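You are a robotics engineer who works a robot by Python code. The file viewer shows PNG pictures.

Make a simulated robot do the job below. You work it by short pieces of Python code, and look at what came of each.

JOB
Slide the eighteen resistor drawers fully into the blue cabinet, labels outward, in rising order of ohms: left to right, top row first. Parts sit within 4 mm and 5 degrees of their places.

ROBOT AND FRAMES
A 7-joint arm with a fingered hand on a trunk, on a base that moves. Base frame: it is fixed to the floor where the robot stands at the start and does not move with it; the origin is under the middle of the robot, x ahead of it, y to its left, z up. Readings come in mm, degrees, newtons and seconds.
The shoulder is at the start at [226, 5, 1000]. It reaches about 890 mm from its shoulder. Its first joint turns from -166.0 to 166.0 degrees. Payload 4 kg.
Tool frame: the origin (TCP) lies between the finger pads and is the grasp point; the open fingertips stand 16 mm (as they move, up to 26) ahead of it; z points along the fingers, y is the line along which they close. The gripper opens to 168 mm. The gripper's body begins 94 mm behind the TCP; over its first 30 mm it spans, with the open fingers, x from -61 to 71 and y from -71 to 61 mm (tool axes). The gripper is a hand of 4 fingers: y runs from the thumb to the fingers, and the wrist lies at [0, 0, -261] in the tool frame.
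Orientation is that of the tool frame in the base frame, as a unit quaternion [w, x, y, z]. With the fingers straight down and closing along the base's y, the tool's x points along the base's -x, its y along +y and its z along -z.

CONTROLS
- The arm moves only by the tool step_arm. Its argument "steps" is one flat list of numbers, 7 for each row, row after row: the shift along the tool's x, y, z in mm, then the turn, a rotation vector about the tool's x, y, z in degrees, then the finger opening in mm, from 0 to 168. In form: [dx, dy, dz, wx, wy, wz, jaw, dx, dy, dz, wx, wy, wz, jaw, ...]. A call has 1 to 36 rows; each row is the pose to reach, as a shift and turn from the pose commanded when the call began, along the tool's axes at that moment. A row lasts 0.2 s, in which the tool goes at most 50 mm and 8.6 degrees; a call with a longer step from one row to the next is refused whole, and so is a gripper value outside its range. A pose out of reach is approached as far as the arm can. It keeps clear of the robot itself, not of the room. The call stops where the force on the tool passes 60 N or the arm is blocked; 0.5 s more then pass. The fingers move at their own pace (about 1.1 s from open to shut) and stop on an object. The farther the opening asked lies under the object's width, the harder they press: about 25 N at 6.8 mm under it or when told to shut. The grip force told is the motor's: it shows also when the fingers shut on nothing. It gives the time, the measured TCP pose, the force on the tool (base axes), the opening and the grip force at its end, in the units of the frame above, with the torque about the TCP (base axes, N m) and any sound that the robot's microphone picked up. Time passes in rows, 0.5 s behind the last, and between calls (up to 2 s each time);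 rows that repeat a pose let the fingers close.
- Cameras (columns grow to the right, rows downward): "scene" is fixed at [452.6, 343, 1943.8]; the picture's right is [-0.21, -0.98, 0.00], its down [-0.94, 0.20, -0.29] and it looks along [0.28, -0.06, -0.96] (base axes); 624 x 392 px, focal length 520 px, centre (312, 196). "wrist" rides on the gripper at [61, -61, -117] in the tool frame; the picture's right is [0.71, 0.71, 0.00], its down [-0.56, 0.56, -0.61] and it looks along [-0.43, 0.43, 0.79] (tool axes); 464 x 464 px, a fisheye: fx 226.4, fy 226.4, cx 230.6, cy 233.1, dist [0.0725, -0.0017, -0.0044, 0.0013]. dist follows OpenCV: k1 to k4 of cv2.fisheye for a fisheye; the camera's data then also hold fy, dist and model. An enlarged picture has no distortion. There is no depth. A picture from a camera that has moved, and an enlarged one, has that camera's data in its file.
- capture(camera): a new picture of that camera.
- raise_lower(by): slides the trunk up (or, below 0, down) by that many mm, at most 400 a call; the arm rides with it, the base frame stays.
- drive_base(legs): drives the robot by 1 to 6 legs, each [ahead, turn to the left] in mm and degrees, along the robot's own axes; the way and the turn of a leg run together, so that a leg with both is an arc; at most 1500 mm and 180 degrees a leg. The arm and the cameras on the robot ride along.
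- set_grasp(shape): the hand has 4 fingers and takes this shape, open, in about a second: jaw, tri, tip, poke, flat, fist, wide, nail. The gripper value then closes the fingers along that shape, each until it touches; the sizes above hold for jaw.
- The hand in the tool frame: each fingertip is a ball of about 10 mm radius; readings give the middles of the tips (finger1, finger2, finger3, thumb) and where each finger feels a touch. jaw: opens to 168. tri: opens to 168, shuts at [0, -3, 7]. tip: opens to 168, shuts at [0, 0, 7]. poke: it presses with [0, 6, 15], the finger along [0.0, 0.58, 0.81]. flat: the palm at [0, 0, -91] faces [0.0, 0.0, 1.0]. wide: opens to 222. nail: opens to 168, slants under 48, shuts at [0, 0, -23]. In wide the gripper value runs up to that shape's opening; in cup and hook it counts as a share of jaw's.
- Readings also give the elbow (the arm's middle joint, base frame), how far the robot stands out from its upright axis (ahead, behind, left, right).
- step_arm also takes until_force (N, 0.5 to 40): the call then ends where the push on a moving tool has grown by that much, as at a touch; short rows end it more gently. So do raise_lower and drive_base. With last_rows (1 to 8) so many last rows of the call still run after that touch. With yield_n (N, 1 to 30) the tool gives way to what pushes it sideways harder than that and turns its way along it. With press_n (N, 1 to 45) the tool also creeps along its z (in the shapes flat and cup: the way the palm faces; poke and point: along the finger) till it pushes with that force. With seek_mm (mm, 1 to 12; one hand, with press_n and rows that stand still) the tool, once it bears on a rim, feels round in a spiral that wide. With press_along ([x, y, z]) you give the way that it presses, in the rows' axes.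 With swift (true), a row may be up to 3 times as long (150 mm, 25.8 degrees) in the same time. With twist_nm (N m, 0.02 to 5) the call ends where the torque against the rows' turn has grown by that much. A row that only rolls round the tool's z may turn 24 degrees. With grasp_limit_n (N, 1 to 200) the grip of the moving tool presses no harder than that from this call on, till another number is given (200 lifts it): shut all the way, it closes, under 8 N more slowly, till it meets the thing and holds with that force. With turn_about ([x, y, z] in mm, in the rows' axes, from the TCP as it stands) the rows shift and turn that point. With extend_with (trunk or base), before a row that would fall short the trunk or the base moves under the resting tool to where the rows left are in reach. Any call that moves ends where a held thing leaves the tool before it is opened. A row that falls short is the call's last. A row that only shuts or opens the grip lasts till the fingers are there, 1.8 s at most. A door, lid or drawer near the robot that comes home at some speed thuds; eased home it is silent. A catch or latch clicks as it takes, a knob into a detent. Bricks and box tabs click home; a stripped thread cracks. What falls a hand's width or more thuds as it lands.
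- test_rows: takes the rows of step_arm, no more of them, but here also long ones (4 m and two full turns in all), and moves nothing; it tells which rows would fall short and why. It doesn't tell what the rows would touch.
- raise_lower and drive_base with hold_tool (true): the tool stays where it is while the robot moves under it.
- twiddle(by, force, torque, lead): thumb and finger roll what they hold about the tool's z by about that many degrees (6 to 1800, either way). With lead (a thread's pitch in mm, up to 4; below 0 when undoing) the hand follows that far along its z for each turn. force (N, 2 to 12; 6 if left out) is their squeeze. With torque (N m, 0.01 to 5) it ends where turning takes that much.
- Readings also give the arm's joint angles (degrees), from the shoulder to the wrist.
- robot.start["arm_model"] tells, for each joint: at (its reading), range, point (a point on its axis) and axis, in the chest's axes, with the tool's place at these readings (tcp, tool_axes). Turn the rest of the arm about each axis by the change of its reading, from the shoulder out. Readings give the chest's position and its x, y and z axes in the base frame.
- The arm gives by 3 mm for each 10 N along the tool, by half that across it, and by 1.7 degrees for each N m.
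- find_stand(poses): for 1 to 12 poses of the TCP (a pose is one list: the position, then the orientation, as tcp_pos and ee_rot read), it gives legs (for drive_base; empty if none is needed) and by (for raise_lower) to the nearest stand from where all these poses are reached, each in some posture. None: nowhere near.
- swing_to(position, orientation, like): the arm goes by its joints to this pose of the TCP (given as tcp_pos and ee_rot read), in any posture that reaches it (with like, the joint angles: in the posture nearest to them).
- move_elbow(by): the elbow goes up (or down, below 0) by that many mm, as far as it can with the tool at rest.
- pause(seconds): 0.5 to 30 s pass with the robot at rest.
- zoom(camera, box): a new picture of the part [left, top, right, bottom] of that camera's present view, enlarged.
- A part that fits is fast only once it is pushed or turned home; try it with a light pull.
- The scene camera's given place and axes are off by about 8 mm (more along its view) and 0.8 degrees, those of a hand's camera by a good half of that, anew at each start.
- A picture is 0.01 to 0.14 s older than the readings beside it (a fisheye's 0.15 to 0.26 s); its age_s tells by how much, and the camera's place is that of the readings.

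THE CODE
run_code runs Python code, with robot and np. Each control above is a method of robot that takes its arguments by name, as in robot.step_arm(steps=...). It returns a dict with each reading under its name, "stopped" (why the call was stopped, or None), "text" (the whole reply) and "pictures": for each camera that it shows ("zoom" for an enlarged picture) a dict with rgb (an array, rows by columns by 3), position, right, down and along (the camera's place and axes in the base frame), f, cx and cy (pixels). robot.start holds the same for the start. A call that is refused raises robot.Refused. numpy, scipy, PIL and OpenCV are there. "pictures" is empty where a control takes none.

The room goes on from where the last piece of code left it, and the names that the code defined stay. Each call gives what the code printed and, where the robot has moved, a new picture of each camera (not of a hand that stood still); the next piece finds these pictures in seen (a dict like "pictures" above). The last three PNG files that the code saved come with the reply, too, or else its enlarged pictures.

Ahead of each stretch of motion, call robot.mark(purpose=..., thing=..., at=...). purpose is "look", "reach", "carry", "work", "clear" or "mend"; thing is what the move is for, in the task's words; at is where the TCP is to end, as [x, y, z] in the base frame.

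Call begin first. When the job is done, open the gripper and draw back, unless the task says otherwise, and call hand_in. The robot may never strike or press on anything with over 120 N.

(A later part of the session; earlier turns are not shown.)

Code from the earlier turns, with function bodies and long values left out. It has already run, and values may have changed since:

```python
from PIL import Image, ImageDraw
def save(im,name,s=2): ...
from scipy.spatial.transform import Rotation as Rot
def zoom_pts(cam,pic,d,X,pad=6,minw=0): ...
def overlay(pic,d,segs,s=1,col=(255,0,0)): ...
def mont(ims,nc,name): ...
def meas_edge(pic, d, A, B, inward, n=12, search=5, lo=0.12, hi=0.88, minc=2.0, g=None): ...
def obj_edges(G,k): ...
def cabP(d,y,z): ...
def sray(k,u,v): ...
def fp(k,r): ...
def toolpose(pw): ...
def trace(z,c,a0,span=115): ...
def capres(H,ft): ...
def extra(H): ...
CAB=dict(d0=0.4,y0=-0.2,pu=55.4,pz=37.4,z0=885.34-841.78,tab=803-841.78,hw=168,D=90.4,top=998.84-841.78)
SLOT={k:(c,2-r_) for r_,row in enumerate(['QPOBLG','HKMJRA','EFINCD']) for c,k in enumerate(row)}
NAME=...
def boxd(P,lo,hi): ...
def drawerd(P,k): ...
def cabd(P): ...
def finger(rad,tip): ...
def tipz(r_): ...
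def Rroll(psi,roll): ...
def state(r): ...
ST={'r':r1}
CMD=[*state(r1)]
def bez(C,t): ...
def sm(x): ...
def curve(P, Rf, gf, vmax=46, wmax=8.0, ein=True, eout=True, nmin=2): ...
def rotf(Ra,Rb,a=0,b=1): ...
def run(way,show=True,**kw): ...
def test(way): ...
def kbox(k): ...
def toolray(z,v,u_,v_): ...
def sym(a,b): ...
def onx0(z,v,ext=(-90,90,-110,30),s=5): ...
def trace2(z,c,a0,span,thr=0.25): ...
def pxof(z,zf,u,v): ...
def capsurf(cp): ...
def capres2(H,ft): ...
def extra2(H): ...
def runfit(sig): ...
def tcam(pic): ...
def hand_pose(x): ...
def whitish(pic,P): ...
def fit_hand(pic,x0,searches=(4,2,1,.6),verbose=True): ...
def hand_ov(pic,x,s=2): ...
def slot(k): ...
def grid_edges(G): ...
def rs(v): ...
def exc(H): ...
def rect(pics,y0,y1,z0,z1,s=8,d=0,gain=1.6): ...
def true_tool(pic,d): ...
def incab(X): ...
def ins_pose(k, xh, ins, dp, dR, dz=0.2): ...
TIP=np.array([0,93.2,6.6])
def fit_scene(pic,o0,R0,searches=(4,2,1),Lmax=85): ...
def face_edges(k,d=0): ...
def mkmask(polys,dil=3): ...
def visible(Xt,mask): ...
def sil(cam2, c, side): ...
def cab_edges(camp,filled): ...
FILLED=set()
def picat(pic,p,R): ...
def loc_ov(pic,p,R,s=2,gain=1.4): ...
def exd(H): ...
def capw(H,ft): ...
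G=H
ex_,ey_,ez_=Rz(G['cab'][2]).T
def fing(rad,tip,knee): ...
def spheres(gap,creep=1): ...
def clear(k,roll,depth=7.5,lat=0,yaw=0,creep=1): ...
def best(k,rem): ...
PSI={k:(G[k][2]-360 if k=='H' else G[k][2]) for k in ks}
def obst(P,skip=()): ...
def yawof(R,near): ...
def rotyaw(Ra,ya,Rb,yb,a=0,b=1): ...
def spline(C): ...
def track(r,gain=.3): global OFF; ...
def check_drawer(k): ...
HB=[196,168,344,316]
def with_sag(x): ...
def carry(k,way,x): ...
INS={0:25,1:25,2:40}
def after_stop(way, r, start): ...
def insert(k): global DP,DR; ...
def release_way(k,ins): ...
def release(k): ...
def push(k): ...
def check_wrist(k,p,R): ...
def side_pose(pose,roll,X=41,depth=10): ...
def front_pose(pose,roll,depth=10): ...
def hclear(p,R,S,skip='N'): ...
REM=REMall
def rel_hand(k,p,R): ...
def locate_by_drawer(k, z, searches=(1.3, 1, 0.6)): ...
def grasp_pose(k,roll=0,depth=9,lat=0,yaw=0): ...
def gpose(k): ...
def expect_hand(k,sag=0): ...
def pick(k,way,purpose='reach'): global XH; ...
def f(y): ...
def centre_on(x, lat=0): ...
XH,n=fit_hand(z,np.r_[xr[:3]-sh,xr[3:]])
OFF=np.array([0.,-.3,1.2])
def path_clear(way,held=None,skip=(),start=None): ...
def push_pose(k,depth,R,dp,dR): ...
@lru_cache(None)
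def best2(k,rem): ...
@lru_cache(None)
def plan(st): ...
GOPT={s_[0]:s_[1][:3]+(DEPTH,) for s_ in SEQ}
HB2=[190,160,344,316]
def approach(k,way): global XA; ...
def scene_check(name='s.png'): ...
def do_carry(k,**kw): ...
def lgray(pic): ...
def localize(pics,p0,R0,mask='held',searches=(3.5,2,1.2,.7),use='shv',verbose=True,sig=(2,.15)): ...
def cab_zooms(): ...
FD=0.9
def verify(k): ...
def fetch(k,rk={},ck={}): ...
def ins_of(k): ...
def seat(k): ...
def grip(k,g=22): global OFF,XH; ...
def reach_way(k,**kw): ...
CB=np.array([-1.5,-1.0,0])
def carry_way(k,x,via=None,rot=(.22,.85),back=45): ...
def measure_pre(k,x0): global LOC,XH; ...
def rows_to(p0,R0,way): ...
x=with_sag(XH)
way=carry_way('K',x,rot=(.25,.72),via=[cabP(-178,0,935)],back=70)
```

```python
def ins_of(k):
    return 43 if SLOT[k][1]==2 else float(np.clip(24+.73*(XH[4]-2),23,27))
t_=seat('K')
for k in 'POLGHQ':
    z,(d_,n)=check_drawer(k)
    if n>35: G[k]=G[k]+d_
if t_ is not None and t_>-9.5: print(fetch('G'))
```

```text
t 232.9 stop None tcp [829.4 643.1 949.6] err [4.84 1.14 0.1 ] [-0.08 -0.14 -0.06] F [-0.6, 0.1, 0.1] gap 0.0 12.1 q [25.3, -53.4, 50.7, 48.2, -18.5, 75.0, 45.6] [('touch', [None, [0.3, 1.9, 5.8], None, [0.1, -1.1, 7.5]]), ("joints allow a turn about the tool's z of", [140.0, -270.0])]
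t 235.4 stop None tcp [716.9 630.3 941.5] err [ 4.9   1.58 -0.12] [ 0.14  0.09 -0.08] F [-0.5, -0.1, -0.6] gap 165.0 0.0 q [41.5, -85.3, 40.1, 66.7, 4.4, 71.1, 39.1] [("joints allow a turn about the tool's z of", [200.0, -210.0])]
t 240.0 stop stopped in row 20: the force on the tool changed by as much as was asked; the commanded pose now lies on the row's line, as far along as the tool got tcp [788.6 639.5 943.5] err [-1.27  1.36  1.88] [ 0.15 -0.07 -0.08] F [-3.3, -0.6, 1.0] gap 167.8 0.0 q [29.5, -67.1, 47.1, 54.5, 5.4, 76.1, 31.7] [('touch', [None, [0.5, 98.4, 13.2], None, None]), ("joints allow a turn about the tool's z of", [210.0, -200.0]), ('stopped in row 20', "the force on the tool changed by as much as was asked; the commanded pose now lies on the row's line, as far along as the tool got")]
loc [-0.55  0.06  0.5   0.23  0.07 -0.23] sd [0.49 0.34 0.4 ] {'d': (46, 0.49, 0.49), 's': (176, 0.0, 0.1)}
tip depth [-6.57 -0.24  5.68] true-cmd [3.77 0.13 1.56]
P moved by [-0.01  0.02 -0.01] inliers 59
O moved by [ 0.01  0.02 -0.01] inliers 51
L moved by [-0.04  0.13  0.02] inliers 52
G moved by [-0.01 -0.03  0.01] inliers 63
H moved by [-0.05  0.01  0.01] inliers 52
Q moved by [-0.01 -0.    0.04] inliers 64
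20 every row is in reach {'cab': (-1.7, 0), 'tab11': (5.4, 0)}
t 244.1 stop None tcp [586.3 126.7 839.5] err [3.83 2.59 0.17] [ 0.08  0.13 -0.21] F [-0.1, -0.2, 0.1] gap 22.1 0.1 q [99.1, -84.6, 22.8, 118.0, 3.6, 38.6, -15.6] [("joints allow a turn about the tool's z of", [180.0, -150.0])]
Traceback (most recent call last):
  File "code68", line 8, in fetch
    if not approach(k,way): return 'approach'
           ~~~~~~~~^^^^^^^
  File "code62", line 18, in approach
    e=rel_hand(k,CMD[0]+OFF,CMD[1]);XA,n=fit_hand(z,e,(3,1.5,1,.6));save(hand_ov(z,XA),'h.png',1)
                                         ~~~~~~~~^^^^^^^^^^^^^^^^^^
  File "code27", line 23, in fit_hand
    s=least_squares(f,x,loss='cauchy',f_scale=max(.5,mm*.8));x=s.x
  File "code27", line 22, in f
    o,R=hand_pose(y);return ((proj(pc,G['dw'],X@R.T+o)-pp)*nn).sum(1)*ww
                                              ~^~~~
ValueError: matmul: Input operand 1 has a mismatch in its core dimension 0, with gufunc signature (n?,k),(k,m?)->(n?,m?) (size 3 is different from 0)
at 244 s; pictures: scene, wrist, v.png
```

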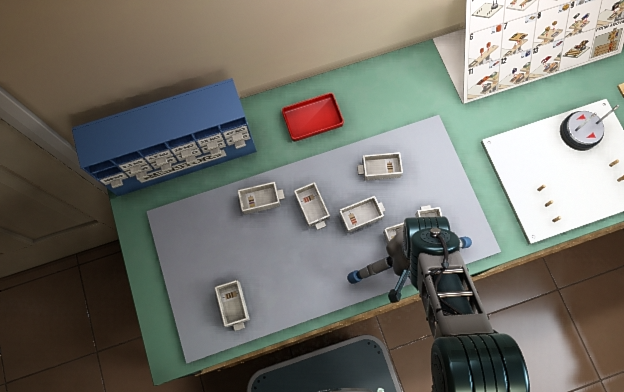

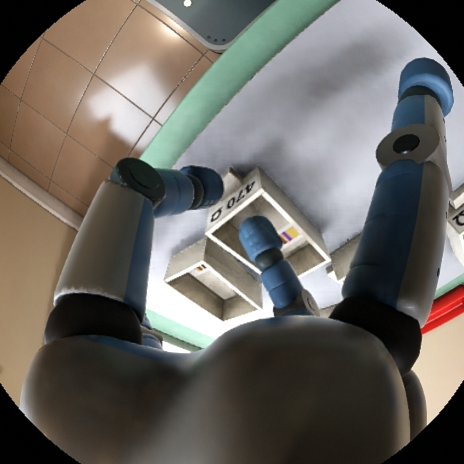

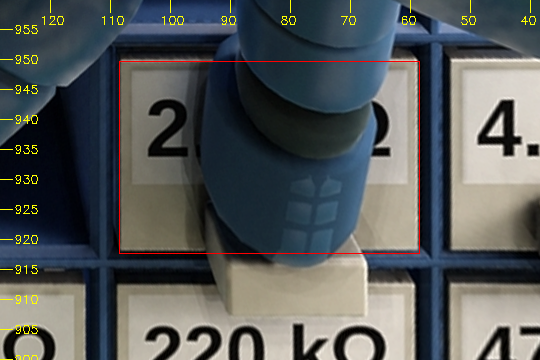

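```python
z=ST['z'];e=rel_hand('G',CMD[0]+OFF,CMD[1]);print(e,OFF)
save(hand_ov(z,e),'h.png',1)
for ss in ((3,),(2,),(1.5,)):
    try: fit_hand(z,e,ss)
    except Exception as ex: print(ss,ex)
```

```text
[-0.1 -0.8  4.4  3.  -0.   0. ] [3.63 1.05 0.75]
in hand [  48.38  -65.48 -103.71    1.15 -123.95  128.84] n 9 inl 8 med 0.06
in hand [-0.07  2.16  8.07  0.12  4.92 -3.22] n 18 inl 15 med 0.2
in hand [ 1.16 -0.54  2.99 -1.43  6.69 -3.62] n 15 inl 13 med 0.22
at 244 s; pictures: h.png
```

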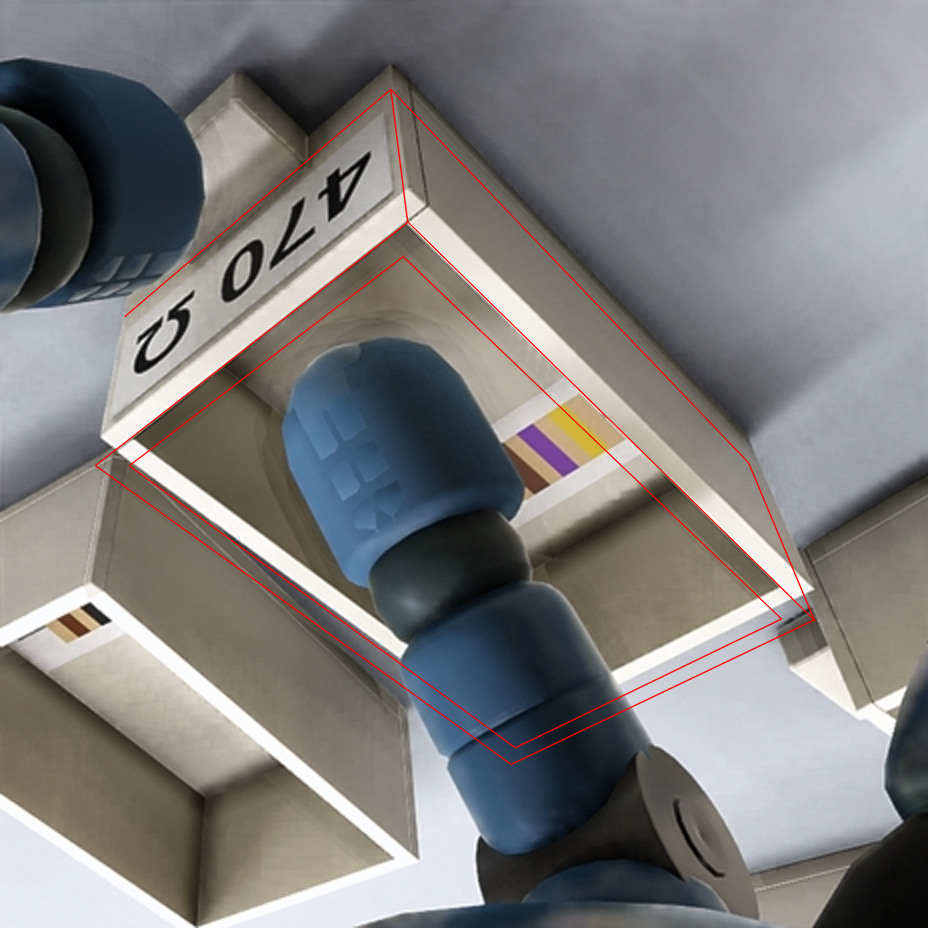

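```python
_fit=fit_hand
def fit_hand(pic,x0,searches=(3,1.5,1,.6),verbose=True):
    best=(np.array(x0,float),0)
    for dx,dy in ((0,0),(2.5,-2.5),(-2.5,2.5),(2.5,2.5),(-2.5,-2.5)):
        try: x,n=_fit(pic,np.array(x0)+[dx,dy,0,0,0,0],searches,False)
        except Exception: continue
        if n>best[1] and np.abs(x-x0).max()<12: best=(x,n)
        if best[1]>95: break
    if verbose: print('in hand',best[0],'inl',best[1])
    return best
XA,n=fit_hand(z,e);sh=centre_on(XA);print(CMD[1]@sh)
zh=zoom_pts('wrist',seen['wrist'],G['dw'],kbox('H'),pad=8)
o,R=hand_pose(XA);dd=np.r_[G['G'][:2],G['zt']]-CMD[1]@o-CMD[0];print('true-cmd by G',dd)
Image.fromarray(overlay(picat(zh,CMD[0]+dd,CMD[1]),G['dw'],[e_[:2] for e_ in obj_edges(G,'H')],1.5)).save('n.png')
if n>100 and np.abs(CMD[1]@sh+[0,0,4]).max()<4.5 and grip('G'): print(do_carry('G'))
```

```text
in hand [ 1.8  -2.33  7.14  2.18  0.38 -0.01] inl 167
[-1.61  1.53 -6.85]
true-cmd by G [ 5.32 -0.56  3.58]
t 246.3 stop None tcp [584.7 127.9 834.2] err [3.84 2.25 1.71] [ 0.07  0.13 -0.12] F [0.0, -0.6, 1.4] gap 4.7 11.9 q [99.1, -84.9, 23.5, 118.7, 3.6, 37.3, -15.3] [('touch', [None, [0.3, -0.2, 6.9], None, [0.2, -11.9, 17.8]]), ("joints allow a turn about the tool's z of", [180.0, -150.0])]
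[[114.5, -0.4, -4.9], [0.2, 6.4, 3.0], [-113.8, -0.2, -3.9], [0.1, -12.4, 6.8]]
in hand [-0.22 -0.86  0.39  2.18  0.38 -0.01] inl 0
at 246 s; pictures: scene, wrist, n.png, h.png
```

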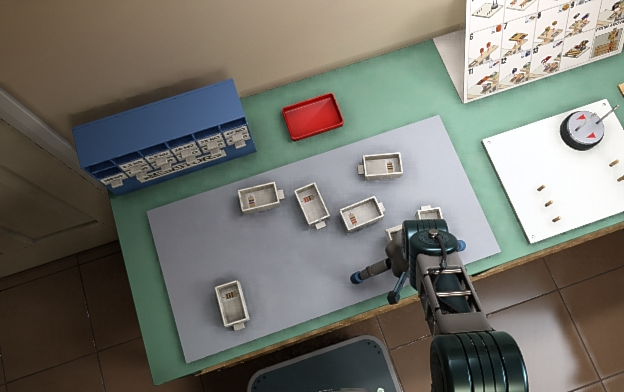

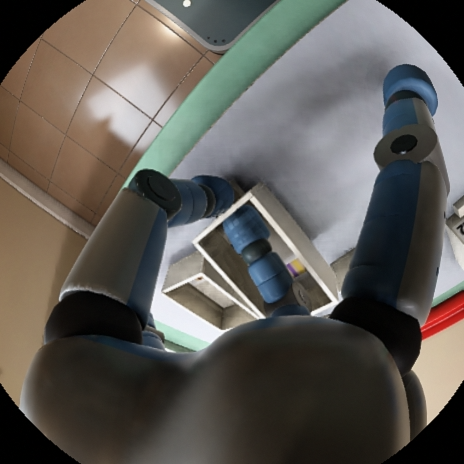

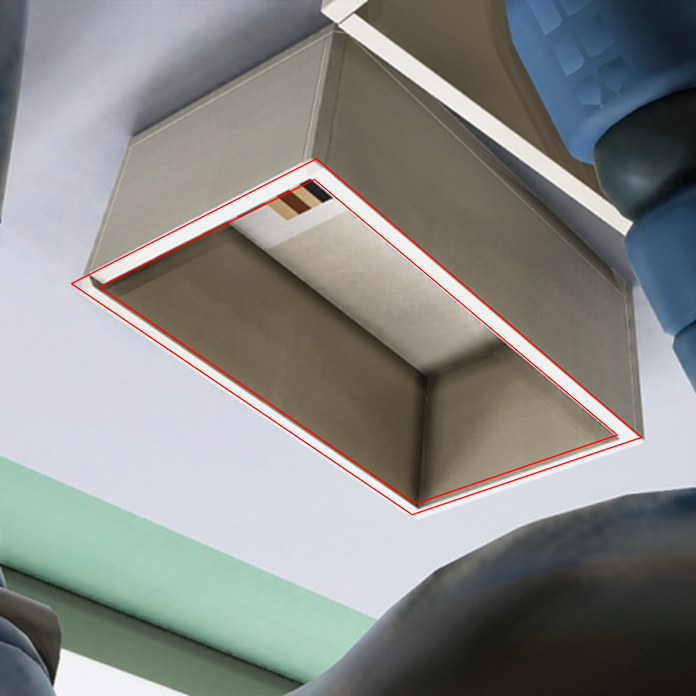

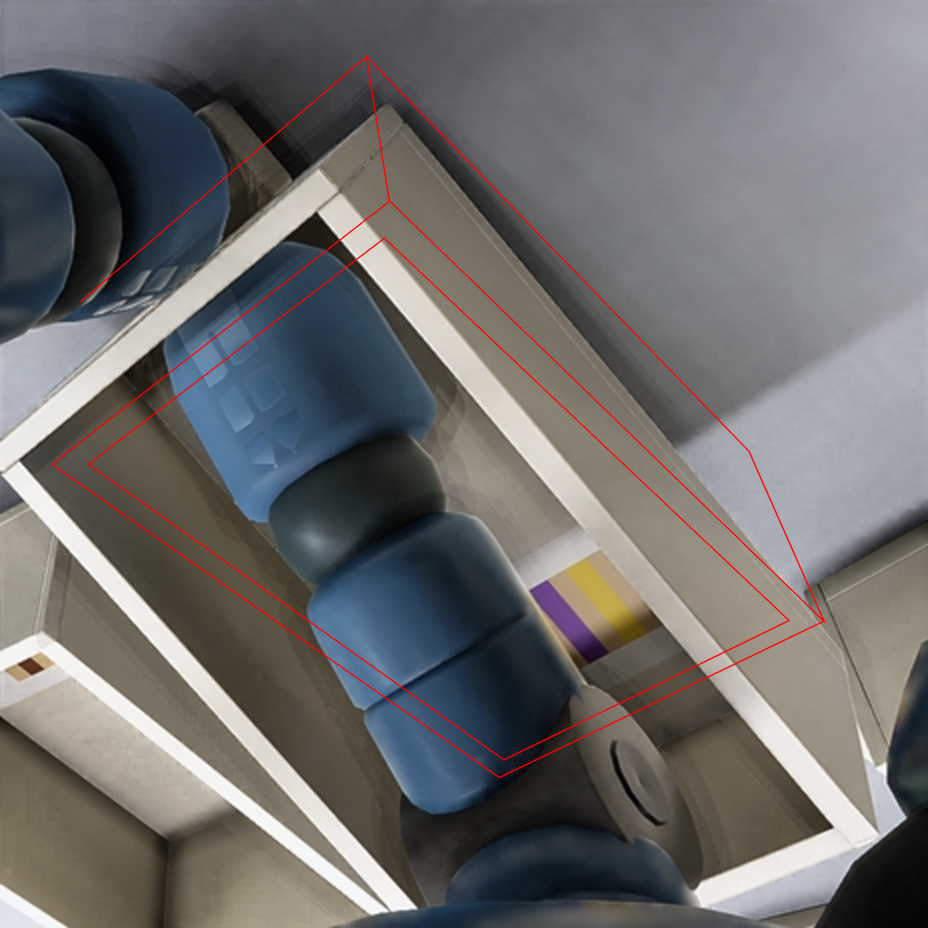

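```python
OFF=np.array([3.8,1.0,0.9])
p0,R0=CMD
robot.mark(purpose='mend',thing='470 Ω drawer',at=[float(v) for v in p0+[0,0,3]])
r=run([(p0+[0,0,h],R0,g) for h,g in ((.5,4),(1,8),(1.7,12),(2.4,17),(3,22),(3,22))]);print(r['fingertips'])
z=robot.zoom(camera='wrist',box=HB2)['pictures']['zoom']
e=rel_hand('G',CMD[0]+OFF,CMD[1]);print(e)
XA,n=fit_hand(z,e+[0,-2,0,0,0,0]);save(hand_ov(z,XA),'h.png',1);print(CMD[1]@centre_on(XA))
```

```text
t 248.3 stop None tcp [584.7 127.5 836.1] err [3.84 1.85 0.61] [ 0.16  0.06 -0.2 ] F [-0.1, -0.4, 0.5] gap 22.1 0.0 q [99.1, -84.9, 23.1, 118.7, 3.6, 37.6, -15.3] [("joints allow a turn about the tool's z of", [180.0, -150.0])]
[[123.6, -0.2, -11.9], [-0.1, 20.3, 5.8], [-122.7, 0.3, -12.3], [-0.2, -20.9, 6.8]]
[-1.9   0.51  0.8   3.   -0.    0.  ]
in hand [-0.57 -3.31  0.52  2.14  0.4  -0.03] inl 168
[-2.41 -0.57 -0.11]
at 248 s; pictures: scene, wrist, h.png
```

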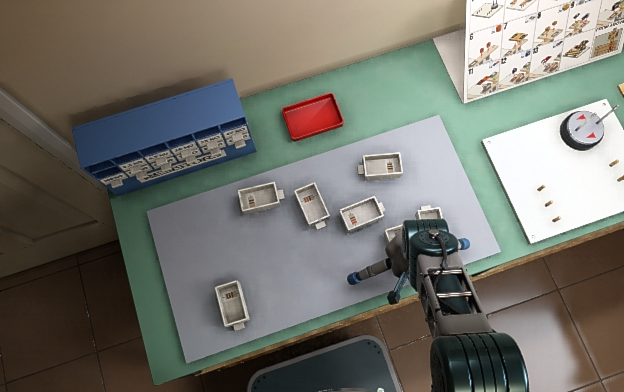

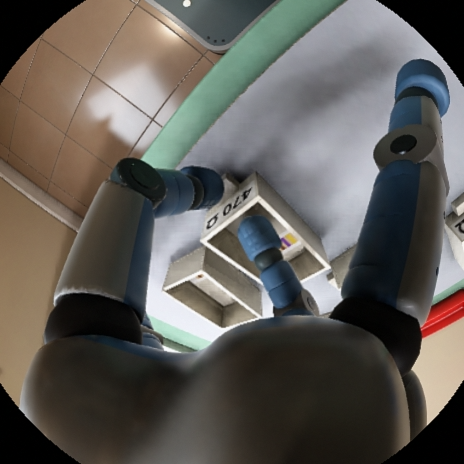

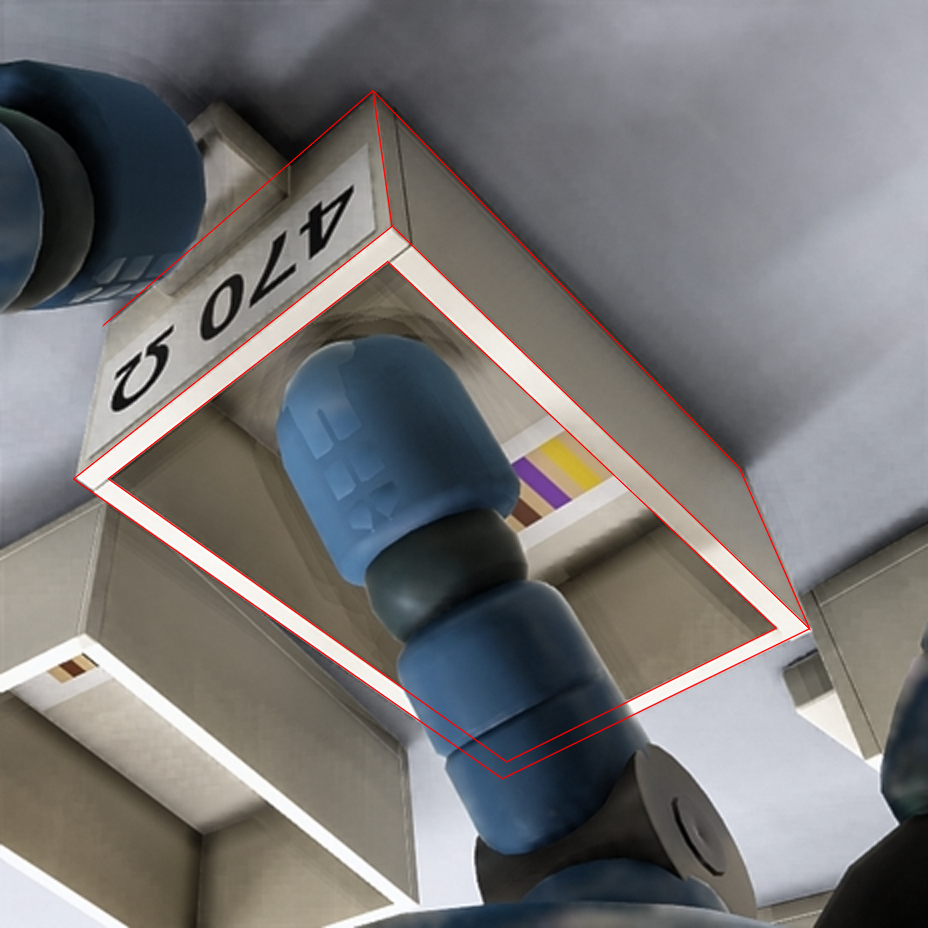

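```python
import inspect
ok=grip('G'); OFF=np.array([3.8,1.0,0.9]); print(ok, XH)
if ok: print(do_carry('G'))
```

```text
t 250.1 stop None tcp [582.5 126.9 836.3] err [4.05 1.83 0.92] [ 0.16  0.06 -0.12] F [0.3, 0.0, -0.1] gap 1.0 9.2 q [99.4, -85.0, 22.9, 119.1, 3.6, 37.4, -15.5] [('touch', [None, [-0.1, 2.1, 6.4], None, [0.2, -1.4, 6.5]]), ("joints allow a turn about the tool's z of", [180.0, -150.0])]
[[116.8, 0.4, -7.4], [0.3, 8.9, 5.6], [-117.2, -0.4, -7.3], [0.3, -8.4, 6.1]]
in hand [-0.1  -0.86 -0.73  2.26  1.08 -0.81] inl 144
True [-0.1  -0.86 -0.73  2.26  1.08 -0.81]
15 every row is in reach {'H': (14.0, 0), 'cab': (10.1, 14)}
t 253.4 stop None tcp [820.2 419.1 987.3] err [3.14 0.97 0.34] [-0.01  0.28 -0.14] F [0.2, -0.3, -0.4] gap 0.7 11.7 q [50.0, -69.1, 36.3, 64.4, 13.5, 77.5, 4.3] [('touch', [None, [-0.3, 2.6, 5.9], None, [0.4, -1.4, 5.9]]), ("joints allow a turn about the tool's z of", [230.0, -170.0])]
in hand [-0.03 -2.52 -1.25  2.52  2.78 -0.05] inl 71
loc [-1.46 -0.61  0.38  0.03  0.05 -0.01] sd [0.75 0.68 0.66] {'d': (6, -0.12, 0.19), 'h': (14, 0.37, 0.39), 's': (3, -0.81, 1.13), 'v': (10, 0.08, 0.12)}
back centre [-15.66   0.81   0.43] tilt [0.27 0.25 0.73] true-cmd [ 0.64 -0.61  1.11]
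True
at 253 s; pictures: scene, wrist, h.png
```

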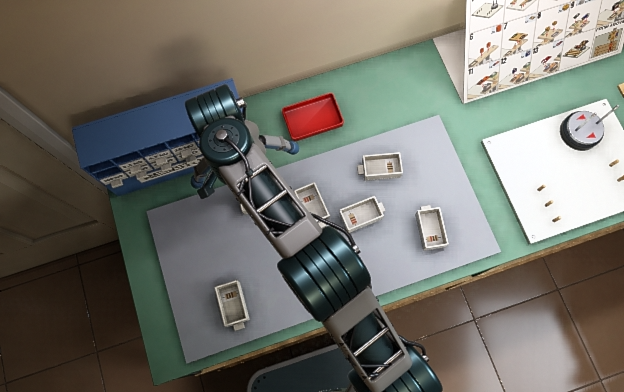

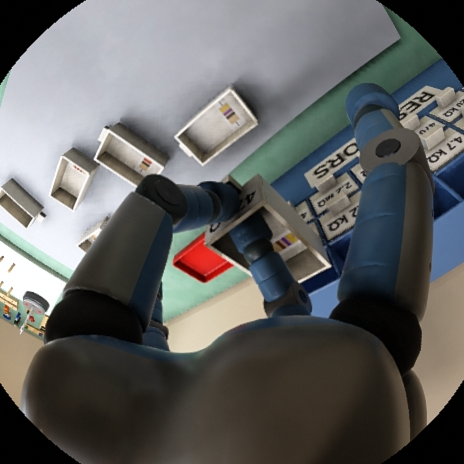

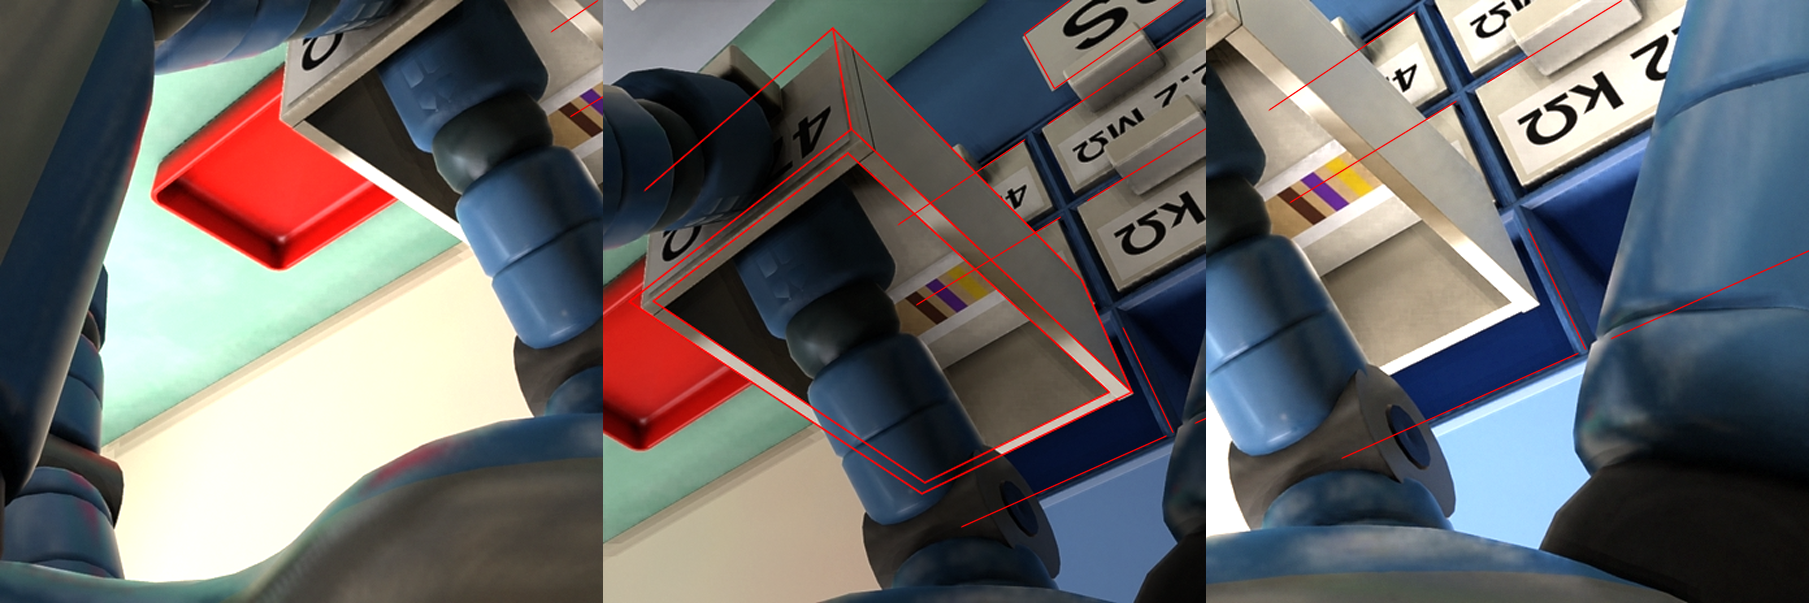

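```python
z=robot.zoom(camera='wrist',box=HB)['pictures']['zoom']
for x0 in [[-0.1,-0.86,-0.73,2.26,1.08,-0.81],[-0.1,-0.86,-0.73,2.26,3,-0.81],[0,-.86,-.7,2.26,5,-.8],[0,0,-.7,2.26,2,-.8]]:
    x,n=fit_hand(z,np.array(x0))
```

```text
in hand [-0.17 -0.39 -0.92  1.9   3.65 -0.34] inl 79
in hand [-0.17 -0.39 -0.92  1.9   3.65 -0.34] inl 79
in hand [-0.17 -0.39 -0.92  1.9   3.65 -0.34] inl 79
in hand [-0.17 -0.39 -0.92  1.9   3.65 -0.34] inl 79
at 253 s; pictures: 398_zoom.png
```

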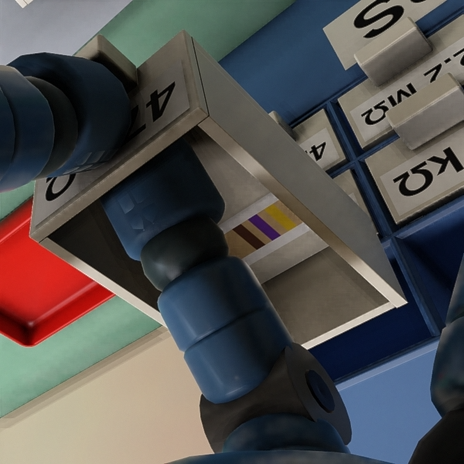

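```python
save(hand_ov(z,x,2),'h.png',1)
```

```text
at 253 s; pictures: h.png
```

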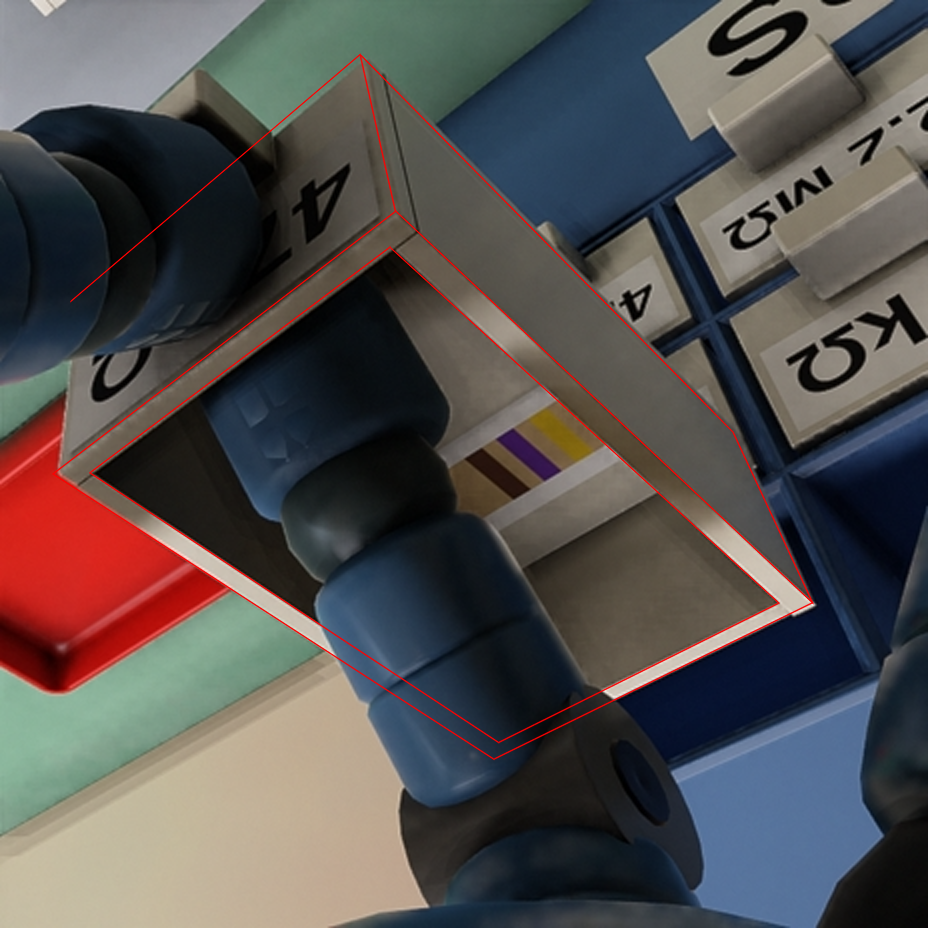

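```python
print(measure_pre('G',x), XH)
```

```text
in hand [ 0.04 -0.45 -1.32  2.1   3.92 -0.48] inl 98
loc [-1.46 -0.61  0.39  0.03  0.05 -0.01] sd [0.75 0.68 0.66] {'d': (6, -0.12, 0.2), 'h': (14, 0.39, 0.41), 's': (3, -0.78, 1.14), 'v': (10, 0.06, 0.13)}
back centre [-13.93   0.09  -1.07] tilt [-0.15  1.38  0.25] true-cmd [ 0.64 -0.62  1.12]
True [ 0.04 -0.45 -1.32  2.1   3.92 -0.48]
at 253 s; pictures: h.png
```

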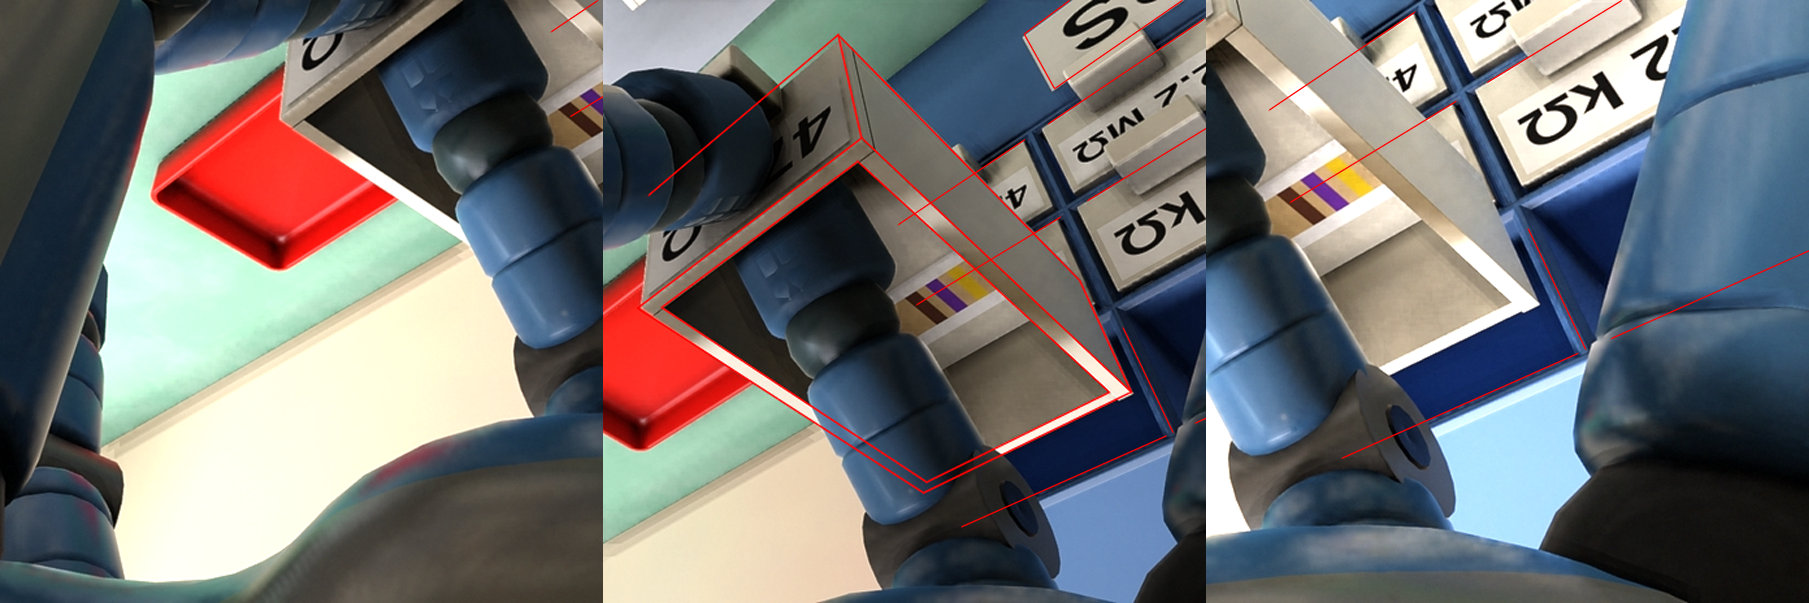

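```python
INS[2]=ins_of('G'); print(insert('G'))
z=robot.zoom(camera='wrist',box=HB)['pictures']['zoom']
```

```text
t 256.2 stop None tcp [877.9 424.9 986.6] err [ 4.73 -0.26  0.4 ] [-0.04 -0.14 -0.01] F [0.5, 0.1, 0.1] gap 0.7 12.0 q [38.2, -54.1, 42.5, 54.1, 17.2, 79.5, -2.5] [('touch', [None, [-0.4, 3.8, 6.2], None, [0.7, -0.6, 6.0]]), ("joints allow a turn about the tool's z of", [240.0, -170.0])]
True
at 256 s; pictures: scene, wrist, 404_zoom.png
```

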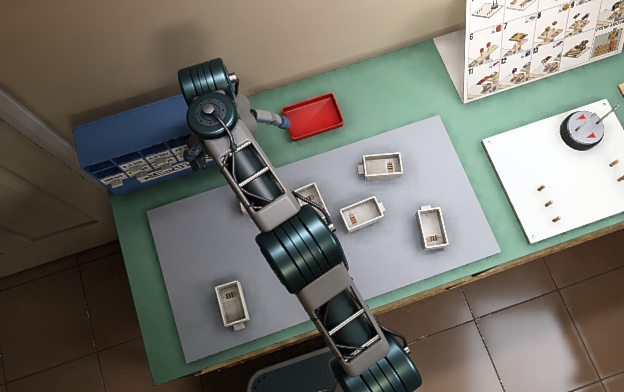

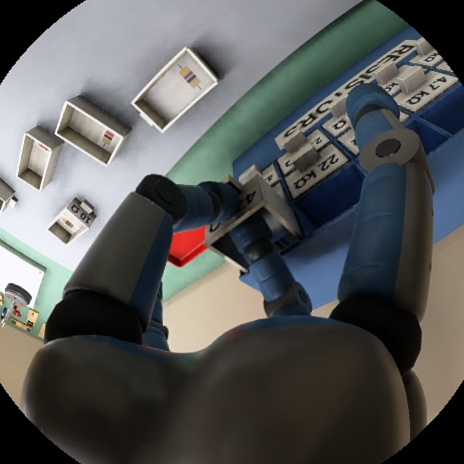

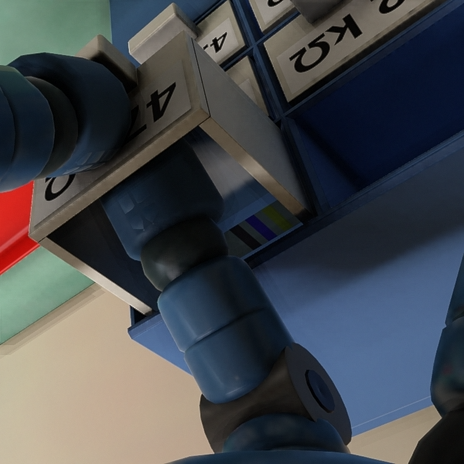

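```python
if release('G'): print(push('G'))
```

```text
t 258.7 stop None tcp [765.6 410.8 979.4] err [ 4.83 -0.85  0.33] [-0.04  0.03  0.15] F [0.0, -0.4, -0.3] gap 165.8 0.1 q [62.1, -81.3, 29.8, 75.6, 2.6, 72.2, 15.9] [("joints allow a turn about the tool's z of", [150.0, -180.0])]
t 261.9 stop stopped in row 13: the force on the tool changed by as much as was asked; the commanded pose now lies on the row's line, as far along as the tool got tcp [814.9 418.  981.1] err [-5.24 -0.83  2.03] [ 0.04 -0.05  0.15] F [-2.4, 0.1, 0.7] gap 167.3 0.1 q [53.4, -70.3, 36.0, 65.6, 2.9, 76.0, 13.1] [('touch', [None, [-0.7, 97.5, 14.1], None, None]), ("joints allow a turn about the tool's z of", [160.0, -180.0]), ('stopped in row 13', "the force on the tool changed by as much as was asked; the commanded pose now lies on the row's line, as far along as the tool got")]
Traceback (most recent call last):
  File "code44", line 9, in push
    FILLED.add(SLOT[k]);return verify(k)
                               ~~~~~~^^^
  File "code67", line 6, in verify
    p,R,sd=localize([za,zb],CMD[0]+DP,DR@CMD[1],mask='open',use='shvd');t=incab(p+R@TIP);print('tip depth',t-[0,*slot(k)],'true-cmd',p-CMD[0])
           ~~~~~~~~^^^^^^^^^^^^^^^^^^^^^^^^^^^^^^^^^^^^^^^^^^^^^^^^^^^^
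  File "code66", line 27, in localize
    r_=f(x);J=np.array([(f(x+1e-3*e)-r_)/1e-3 for e in np.eye(6)]).T;w=.35/np.sqrt(1+(r_/max(1.2,mm*1.5))**2)
  File "code66", line 25, in f
    p,R=pose(y);return np.concatenate([((proj(picat(pic,p,R),G['dw'],X)-pp)*nn).sum(1)*ww for pic,X,pp,nn,ww,tt in D])
                       ~~~~~~~~~~~~~~^^^^^^^^^^^^^^^^^^^^^^^^^^^^^^^^^^^^^^^^^^^^^^^^^^^^^^^^^^^^^^^^^^^^^^^^^^^^^^^^^
ValueError: need at least one array to concatenate
at 262 s; pictures: scene, wrist, 408_zoom.png, 409_zoom.png
```

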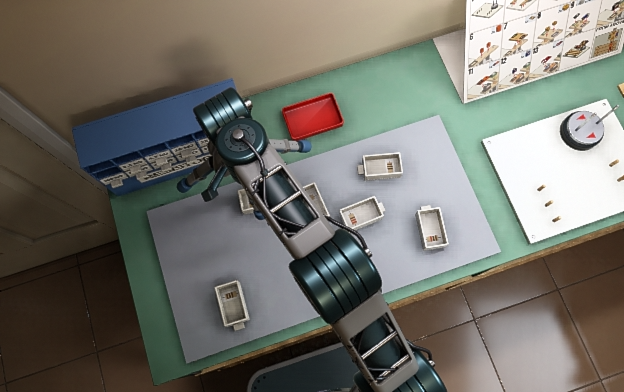

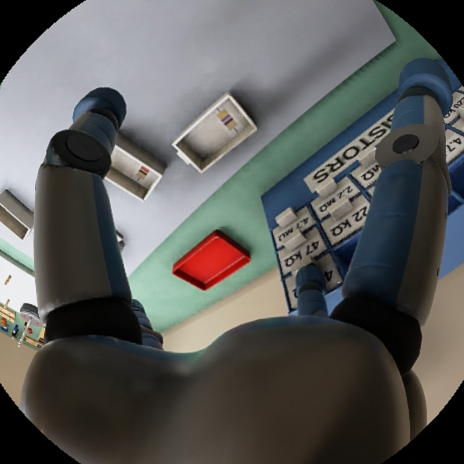

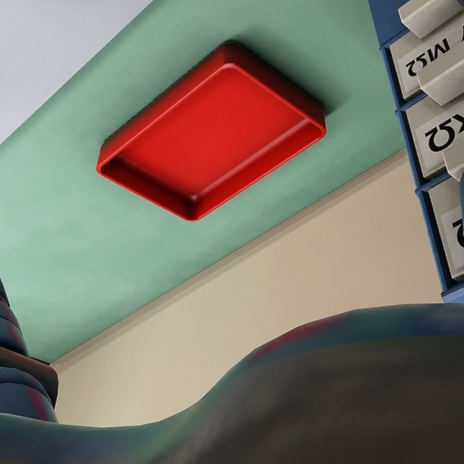

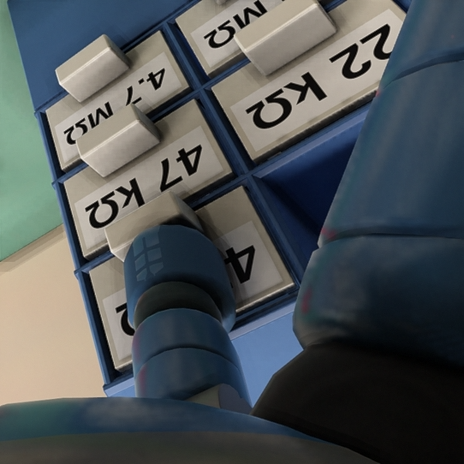

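```python
print('tip depth by odometry', incab(CMD[0]+DP+DR@CMD[1]@TIP)-[0,*slot('G')])
zb=robot.zoom(camera='wrist',box=[255,180,385,325])['pictures']['zoom']
save(loc_ov(zb,CMD[0]+DP,DR@CMD[1],2,1.3),'h.png',1)
```

```text
tip depth by odometry [-10.2   -0.     5.25]
at 262 s; pictures: h.png
```

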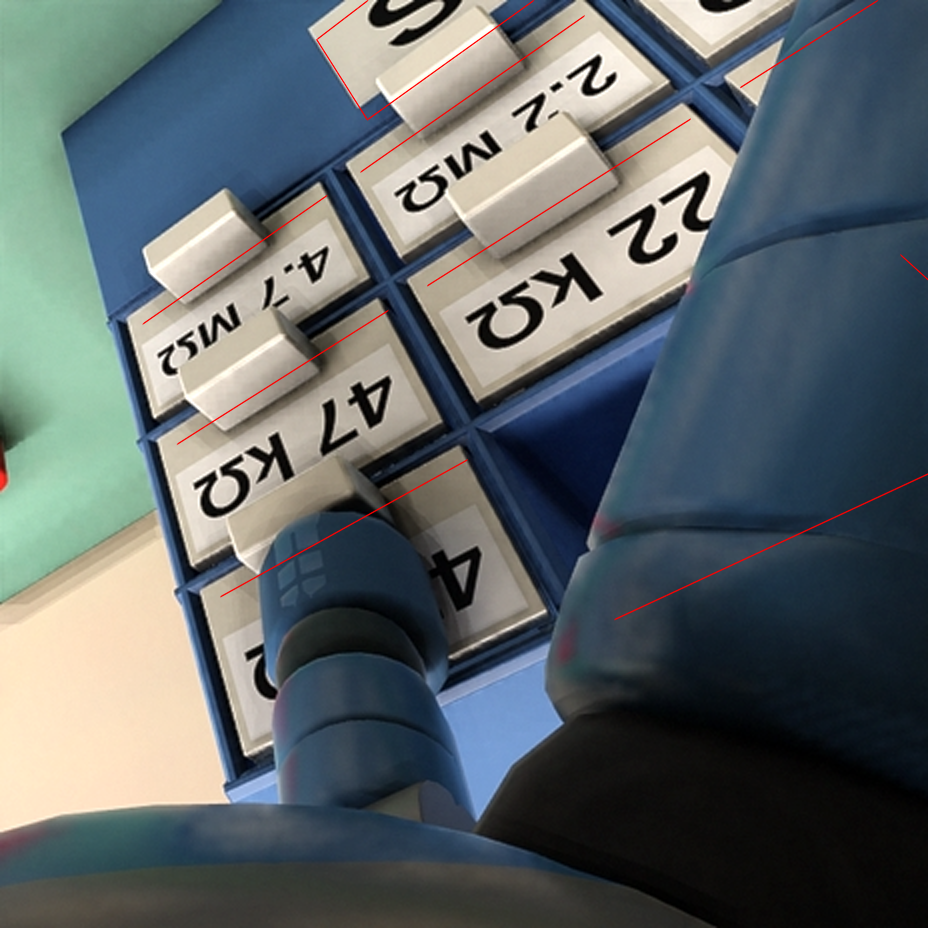

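```python
_ce=cab_edges
def cab_edges(camp,filled):
    E=_ce(camp,filled);z0=G['zt']+CAB['z0'];c=incab(camp)
    for col,lv in filled:
        yc=CAB['y0']+(2.5-col)*CAB['pu'];zb=z0+lv*CAB['pz']+1.5
        for s in (1,-1): E.append((cabP(FD,yc+s*25,zb+8),cabP(FD,yc+s*25,zb+30),-s*ey_,'d'))
        if lv==2:
            zt_=z0+3*CAB['pz'];q=sil((c[0],c[2]),zt_,-1);E.append((cabP(q[0],yc+24,zt_+q[1]),cabP(q[0],yc-24,zt_+q[1]),ez_,'h'))
    return E
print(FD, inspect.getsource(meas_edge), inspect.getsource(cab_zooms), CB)
za=robot.zoom(camera='wrist',box=[150,215,290,360])['pictures']['zoom']
p,R,sd=localize([za,zb],CMD[0]+DP+ex_*2.5+ez_*2,DR@CMD[1],mask='open',use='shvd')
print('tip depth',incab(p+R@TIP)-[0,*slot('G')],'true-cmd',p-CMD[0],'true-tcp',p-state(ST['r'])[0])
save(loc_ov(zb,p,R,2,1.3),'h.png',1)
```

```text
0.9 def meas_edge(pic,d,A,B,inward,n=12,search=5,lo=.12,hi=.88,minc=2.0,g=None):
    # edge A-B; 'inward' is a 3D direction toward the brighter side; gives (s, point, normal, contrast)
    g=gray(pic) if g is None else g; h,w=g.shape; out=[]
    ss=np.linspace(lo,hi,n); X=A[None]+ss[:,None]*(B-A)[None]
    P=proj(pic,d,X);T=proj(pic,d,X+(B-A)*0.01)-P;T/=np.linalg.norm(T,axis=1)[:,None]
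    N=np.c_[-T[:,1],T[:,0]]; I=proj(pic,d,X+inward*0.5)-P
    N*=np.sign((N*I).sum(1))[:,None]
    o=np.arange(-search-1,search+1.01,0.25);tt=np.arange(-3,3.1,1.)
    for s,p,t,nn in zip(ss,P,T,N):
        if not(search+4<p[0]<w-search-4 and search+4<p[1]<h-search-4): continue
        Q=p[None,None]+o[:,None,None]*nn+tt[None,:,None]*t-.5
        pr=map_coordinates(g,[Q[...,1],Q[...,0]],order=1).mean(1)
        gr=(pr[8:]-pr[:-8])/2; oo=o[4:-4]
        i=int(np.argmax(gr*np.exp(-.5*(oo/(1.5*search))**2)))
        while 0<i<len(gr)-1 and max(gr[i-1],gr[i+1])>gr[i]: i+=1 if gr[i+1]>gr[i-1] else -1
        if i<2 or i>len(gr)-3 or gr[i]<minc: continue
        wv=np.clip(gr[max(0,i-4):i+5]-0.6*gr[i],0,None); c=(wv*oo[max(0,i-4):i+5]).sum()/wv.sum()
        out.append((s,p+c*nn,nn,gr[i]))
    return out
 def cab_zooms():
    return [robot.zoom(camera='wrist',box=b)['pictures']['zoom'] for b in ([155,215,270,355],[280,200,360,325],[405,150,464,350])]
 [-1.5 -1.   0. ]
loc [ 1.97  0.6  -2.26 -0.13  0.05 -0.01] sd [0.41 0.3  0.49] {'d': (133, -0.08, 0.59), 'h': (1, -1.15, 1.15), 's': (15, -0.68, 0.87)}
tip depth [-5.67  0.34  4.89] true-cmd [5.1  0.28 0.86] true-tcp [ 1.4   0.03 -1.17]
at 262 s; pictures: h.png
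```

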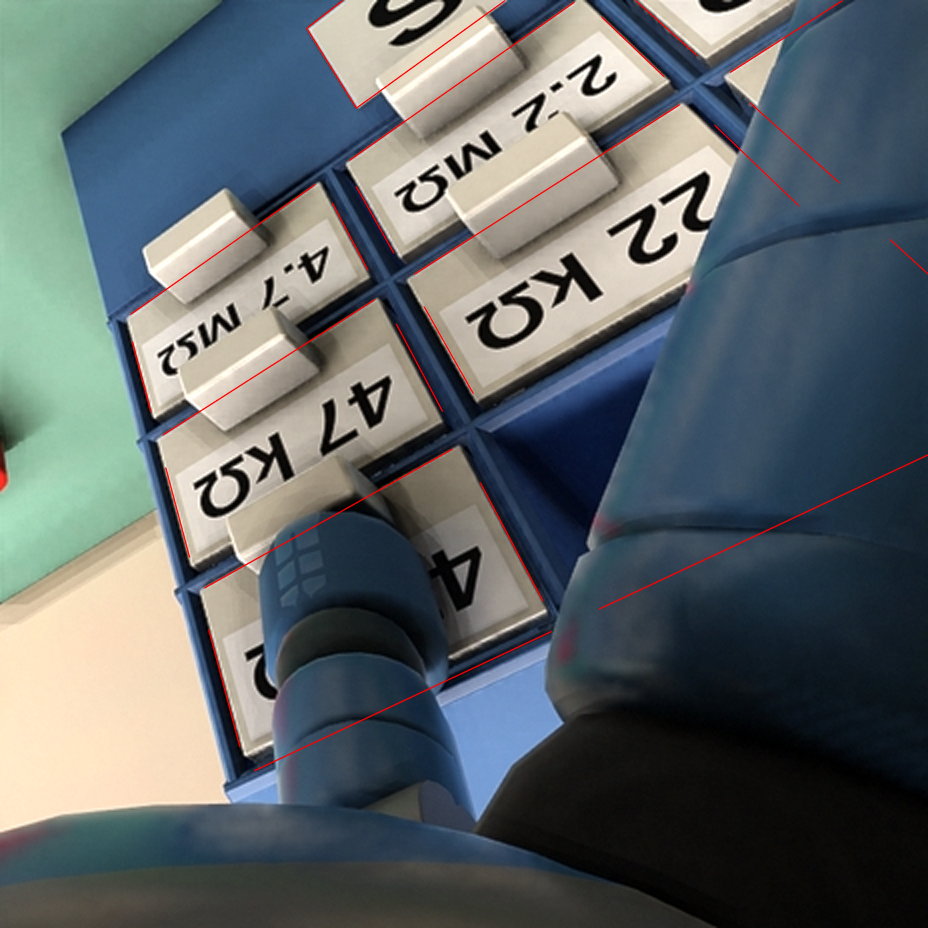

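```python
_fh=fit_hand
def fit_hand(pic,x0,searches=(3,1.5,1,.6),verbose=True):
    best=_fh(pic,x0,searches,False)
    for st in (best[0],np.array(x0,float)+[0,0,0,0,1.5,0],None):
        try: x,n=_fit(pic,np.array(best[0] if st is None else st),searches,False)
        except Exception: continue
        if n>best[1] and np.abs(x-x0).max()<12: best=(x,n)
    if verbose: print('in hand',best[0],'inl',best[1])
    return best
def verify(k):
    za=robot.zoom(camera='wrist',box=[150,215,290,360])['pictures']['zoom'];zb=robot.zoom(camera='wrist',box=[255,180,385,325])['pictures']['zoom']
    pt,Rt=state(ST['r'])
    try: p,R,sd=localize([za,zb],pt+[.5,0,-.7],DR@CMD[1],mask='open',use='shvd')
    except Exception as e: print('loc failed',e);return None
    t=incab(p+R@TIP);print('tip depth',t-[0,*slot(k)],'true-cmd',p-CMD[0],'true-tcp',p-pt)
    mont([loc_ov(za,p,R,1.4,1.3),loc_ov(zb,p,R,1.4,1.3)],2,'v.png')
    return t[0]
def approach(k,way):
    global XA
    robot.mark(purpose='reach',thing=NAME[k]+' drawer',at=[float(v) for v in way[-1][0]-[0,0,4]])
    r=run(way);ST['z']=z=robot.zoom(camera='wrist',box=HB2)['pictures']['zoom']
    e=rel_hand(k,CMD[0]+OFF,CMD[1]);XA,n=fit_hand(z,e,(3,1.5,1,.6));save(hand_ov(z,XA),'h.png',1)
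    sh=centre_on(XA,GOPT[k][1]);d=CMD[1]@sh;print('shift',d,'turn off',XA[3:]-e[3:],'grip z by tcp',r['tcp_pos'][2]+d[2])
    return (not r['stopped']) and 'touch' not in r and n>70 and np.abs(d[:2]).max()<4 and -5.1<d[2]<-2.5 and np.abs(XA[3:]-e[3:]).max()<2 and r['finger_gap']<25
print(REM,FILLED)
print({k:(GOPT[k],PSI[k]) for k in 'LHQPOB'})
```

```text
{'O', 'B', 'P', 'L', 'H', 'Q'} {(4, 0), (2, 1), (0, 0), (3, 1), (1, 1), (2, 0), (5, 1), (3, 0), (5, 0), (1, 0), (4, 1), (5, 2)}
{'L': ((-7, 0, 0, 5.9), np.float64(100.23494083668301)), 'H': ((0, 0, 0, 5.9), np.float64(-183.116644182653)), 'Q': ((0, 0, 0, 5.9), np.float64(-97.03645143598801)), 'P': ((0, 0, 0, 5.9), np.float64(11.15526092867719)), 'O': ((0, 0, 0, 5.9), np.float64(91.53612044452919)), 'B': ((0, 0, 0, 5.9), np.float64(5.186700736353849))}
at 262 s; pictures: none, as the robot has not moved
```

```python
print(G['L'],gpose('L')[0],CMD[0])
for rk in [dict(),dict(rot=(.25,.8)),dict(rot=(.3,.85)),dict(rot=(.1,.75))]:
    way=reach_way('L',**rk);print(rk,len(way),path_clear(way,skip='L'),test(way).split('\n')[0])
for p,R,g in way: print(incab(p),round(yawof(R,50)),g)
```

```text
[719.71 155.93 100.25] [718.81 156.58 836.04] [811.21 417.75 979.07]
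{} 20 {'cab': (-1.2, 0), 'tab52': (5.5, 0)} every row is in reach
{'rot': (0.25, 0.8)} 21 {'cab': (-1.2, 0), 'tab52': (5.5, 0)} every row is in reach
{'rot': (0.3, 0.85)} 21 {'cab': (-1.2, 0), 'tab52': (5.5, 0)} every row is in reach
{'rot': (0.1, 0.75)} 21 {'cab': (-1.2, 0), 'tab52': (5.5, 0)} every row is in reach
[-109.16 -137.51  982.07] 7 168.0
[-128.37 -138.32  984.18] 7 160.0
[-138.52 -141.31  984.39] 13 130.0
[-146.81 -147.4   983.56] 21 100.0
[-154.61 -157.91  981.63] 28 70.0
[-162.47 -173.69  978.53] 36 40.0
[-170.46 -193.95  974.49] 44 17.0
[-178.56 -217.49  969.83] 51 17.0
[-186.72 -243.1   964.82] 59 17.0
[-194.91 -269.56  959.79] 67 17.0
[-202.97 -295.68  954.75] 74 17.0
[-210.55 -320.23  949.29] 82 17.0
[-217.27 -342.02  942.95] 90 17.0
[-222.77 -359.83  935.24] 97 17.0
[-229.44 -381.47  911.78] 100 17.0
[-230.76 -385.75  890.77] 100 17.0
[-230.92 -386.26  869.31] 100 22.0
[-230.92 -386.26  853.31] 100 22.0
[-230.92 -386.26  843.31] 100 22.0
[-230.92 -386.26  839.81] 100 22.0
[-230.92 -386.26  839.31] 100 22.0
at 262 s; pictures: scene, wrist
```

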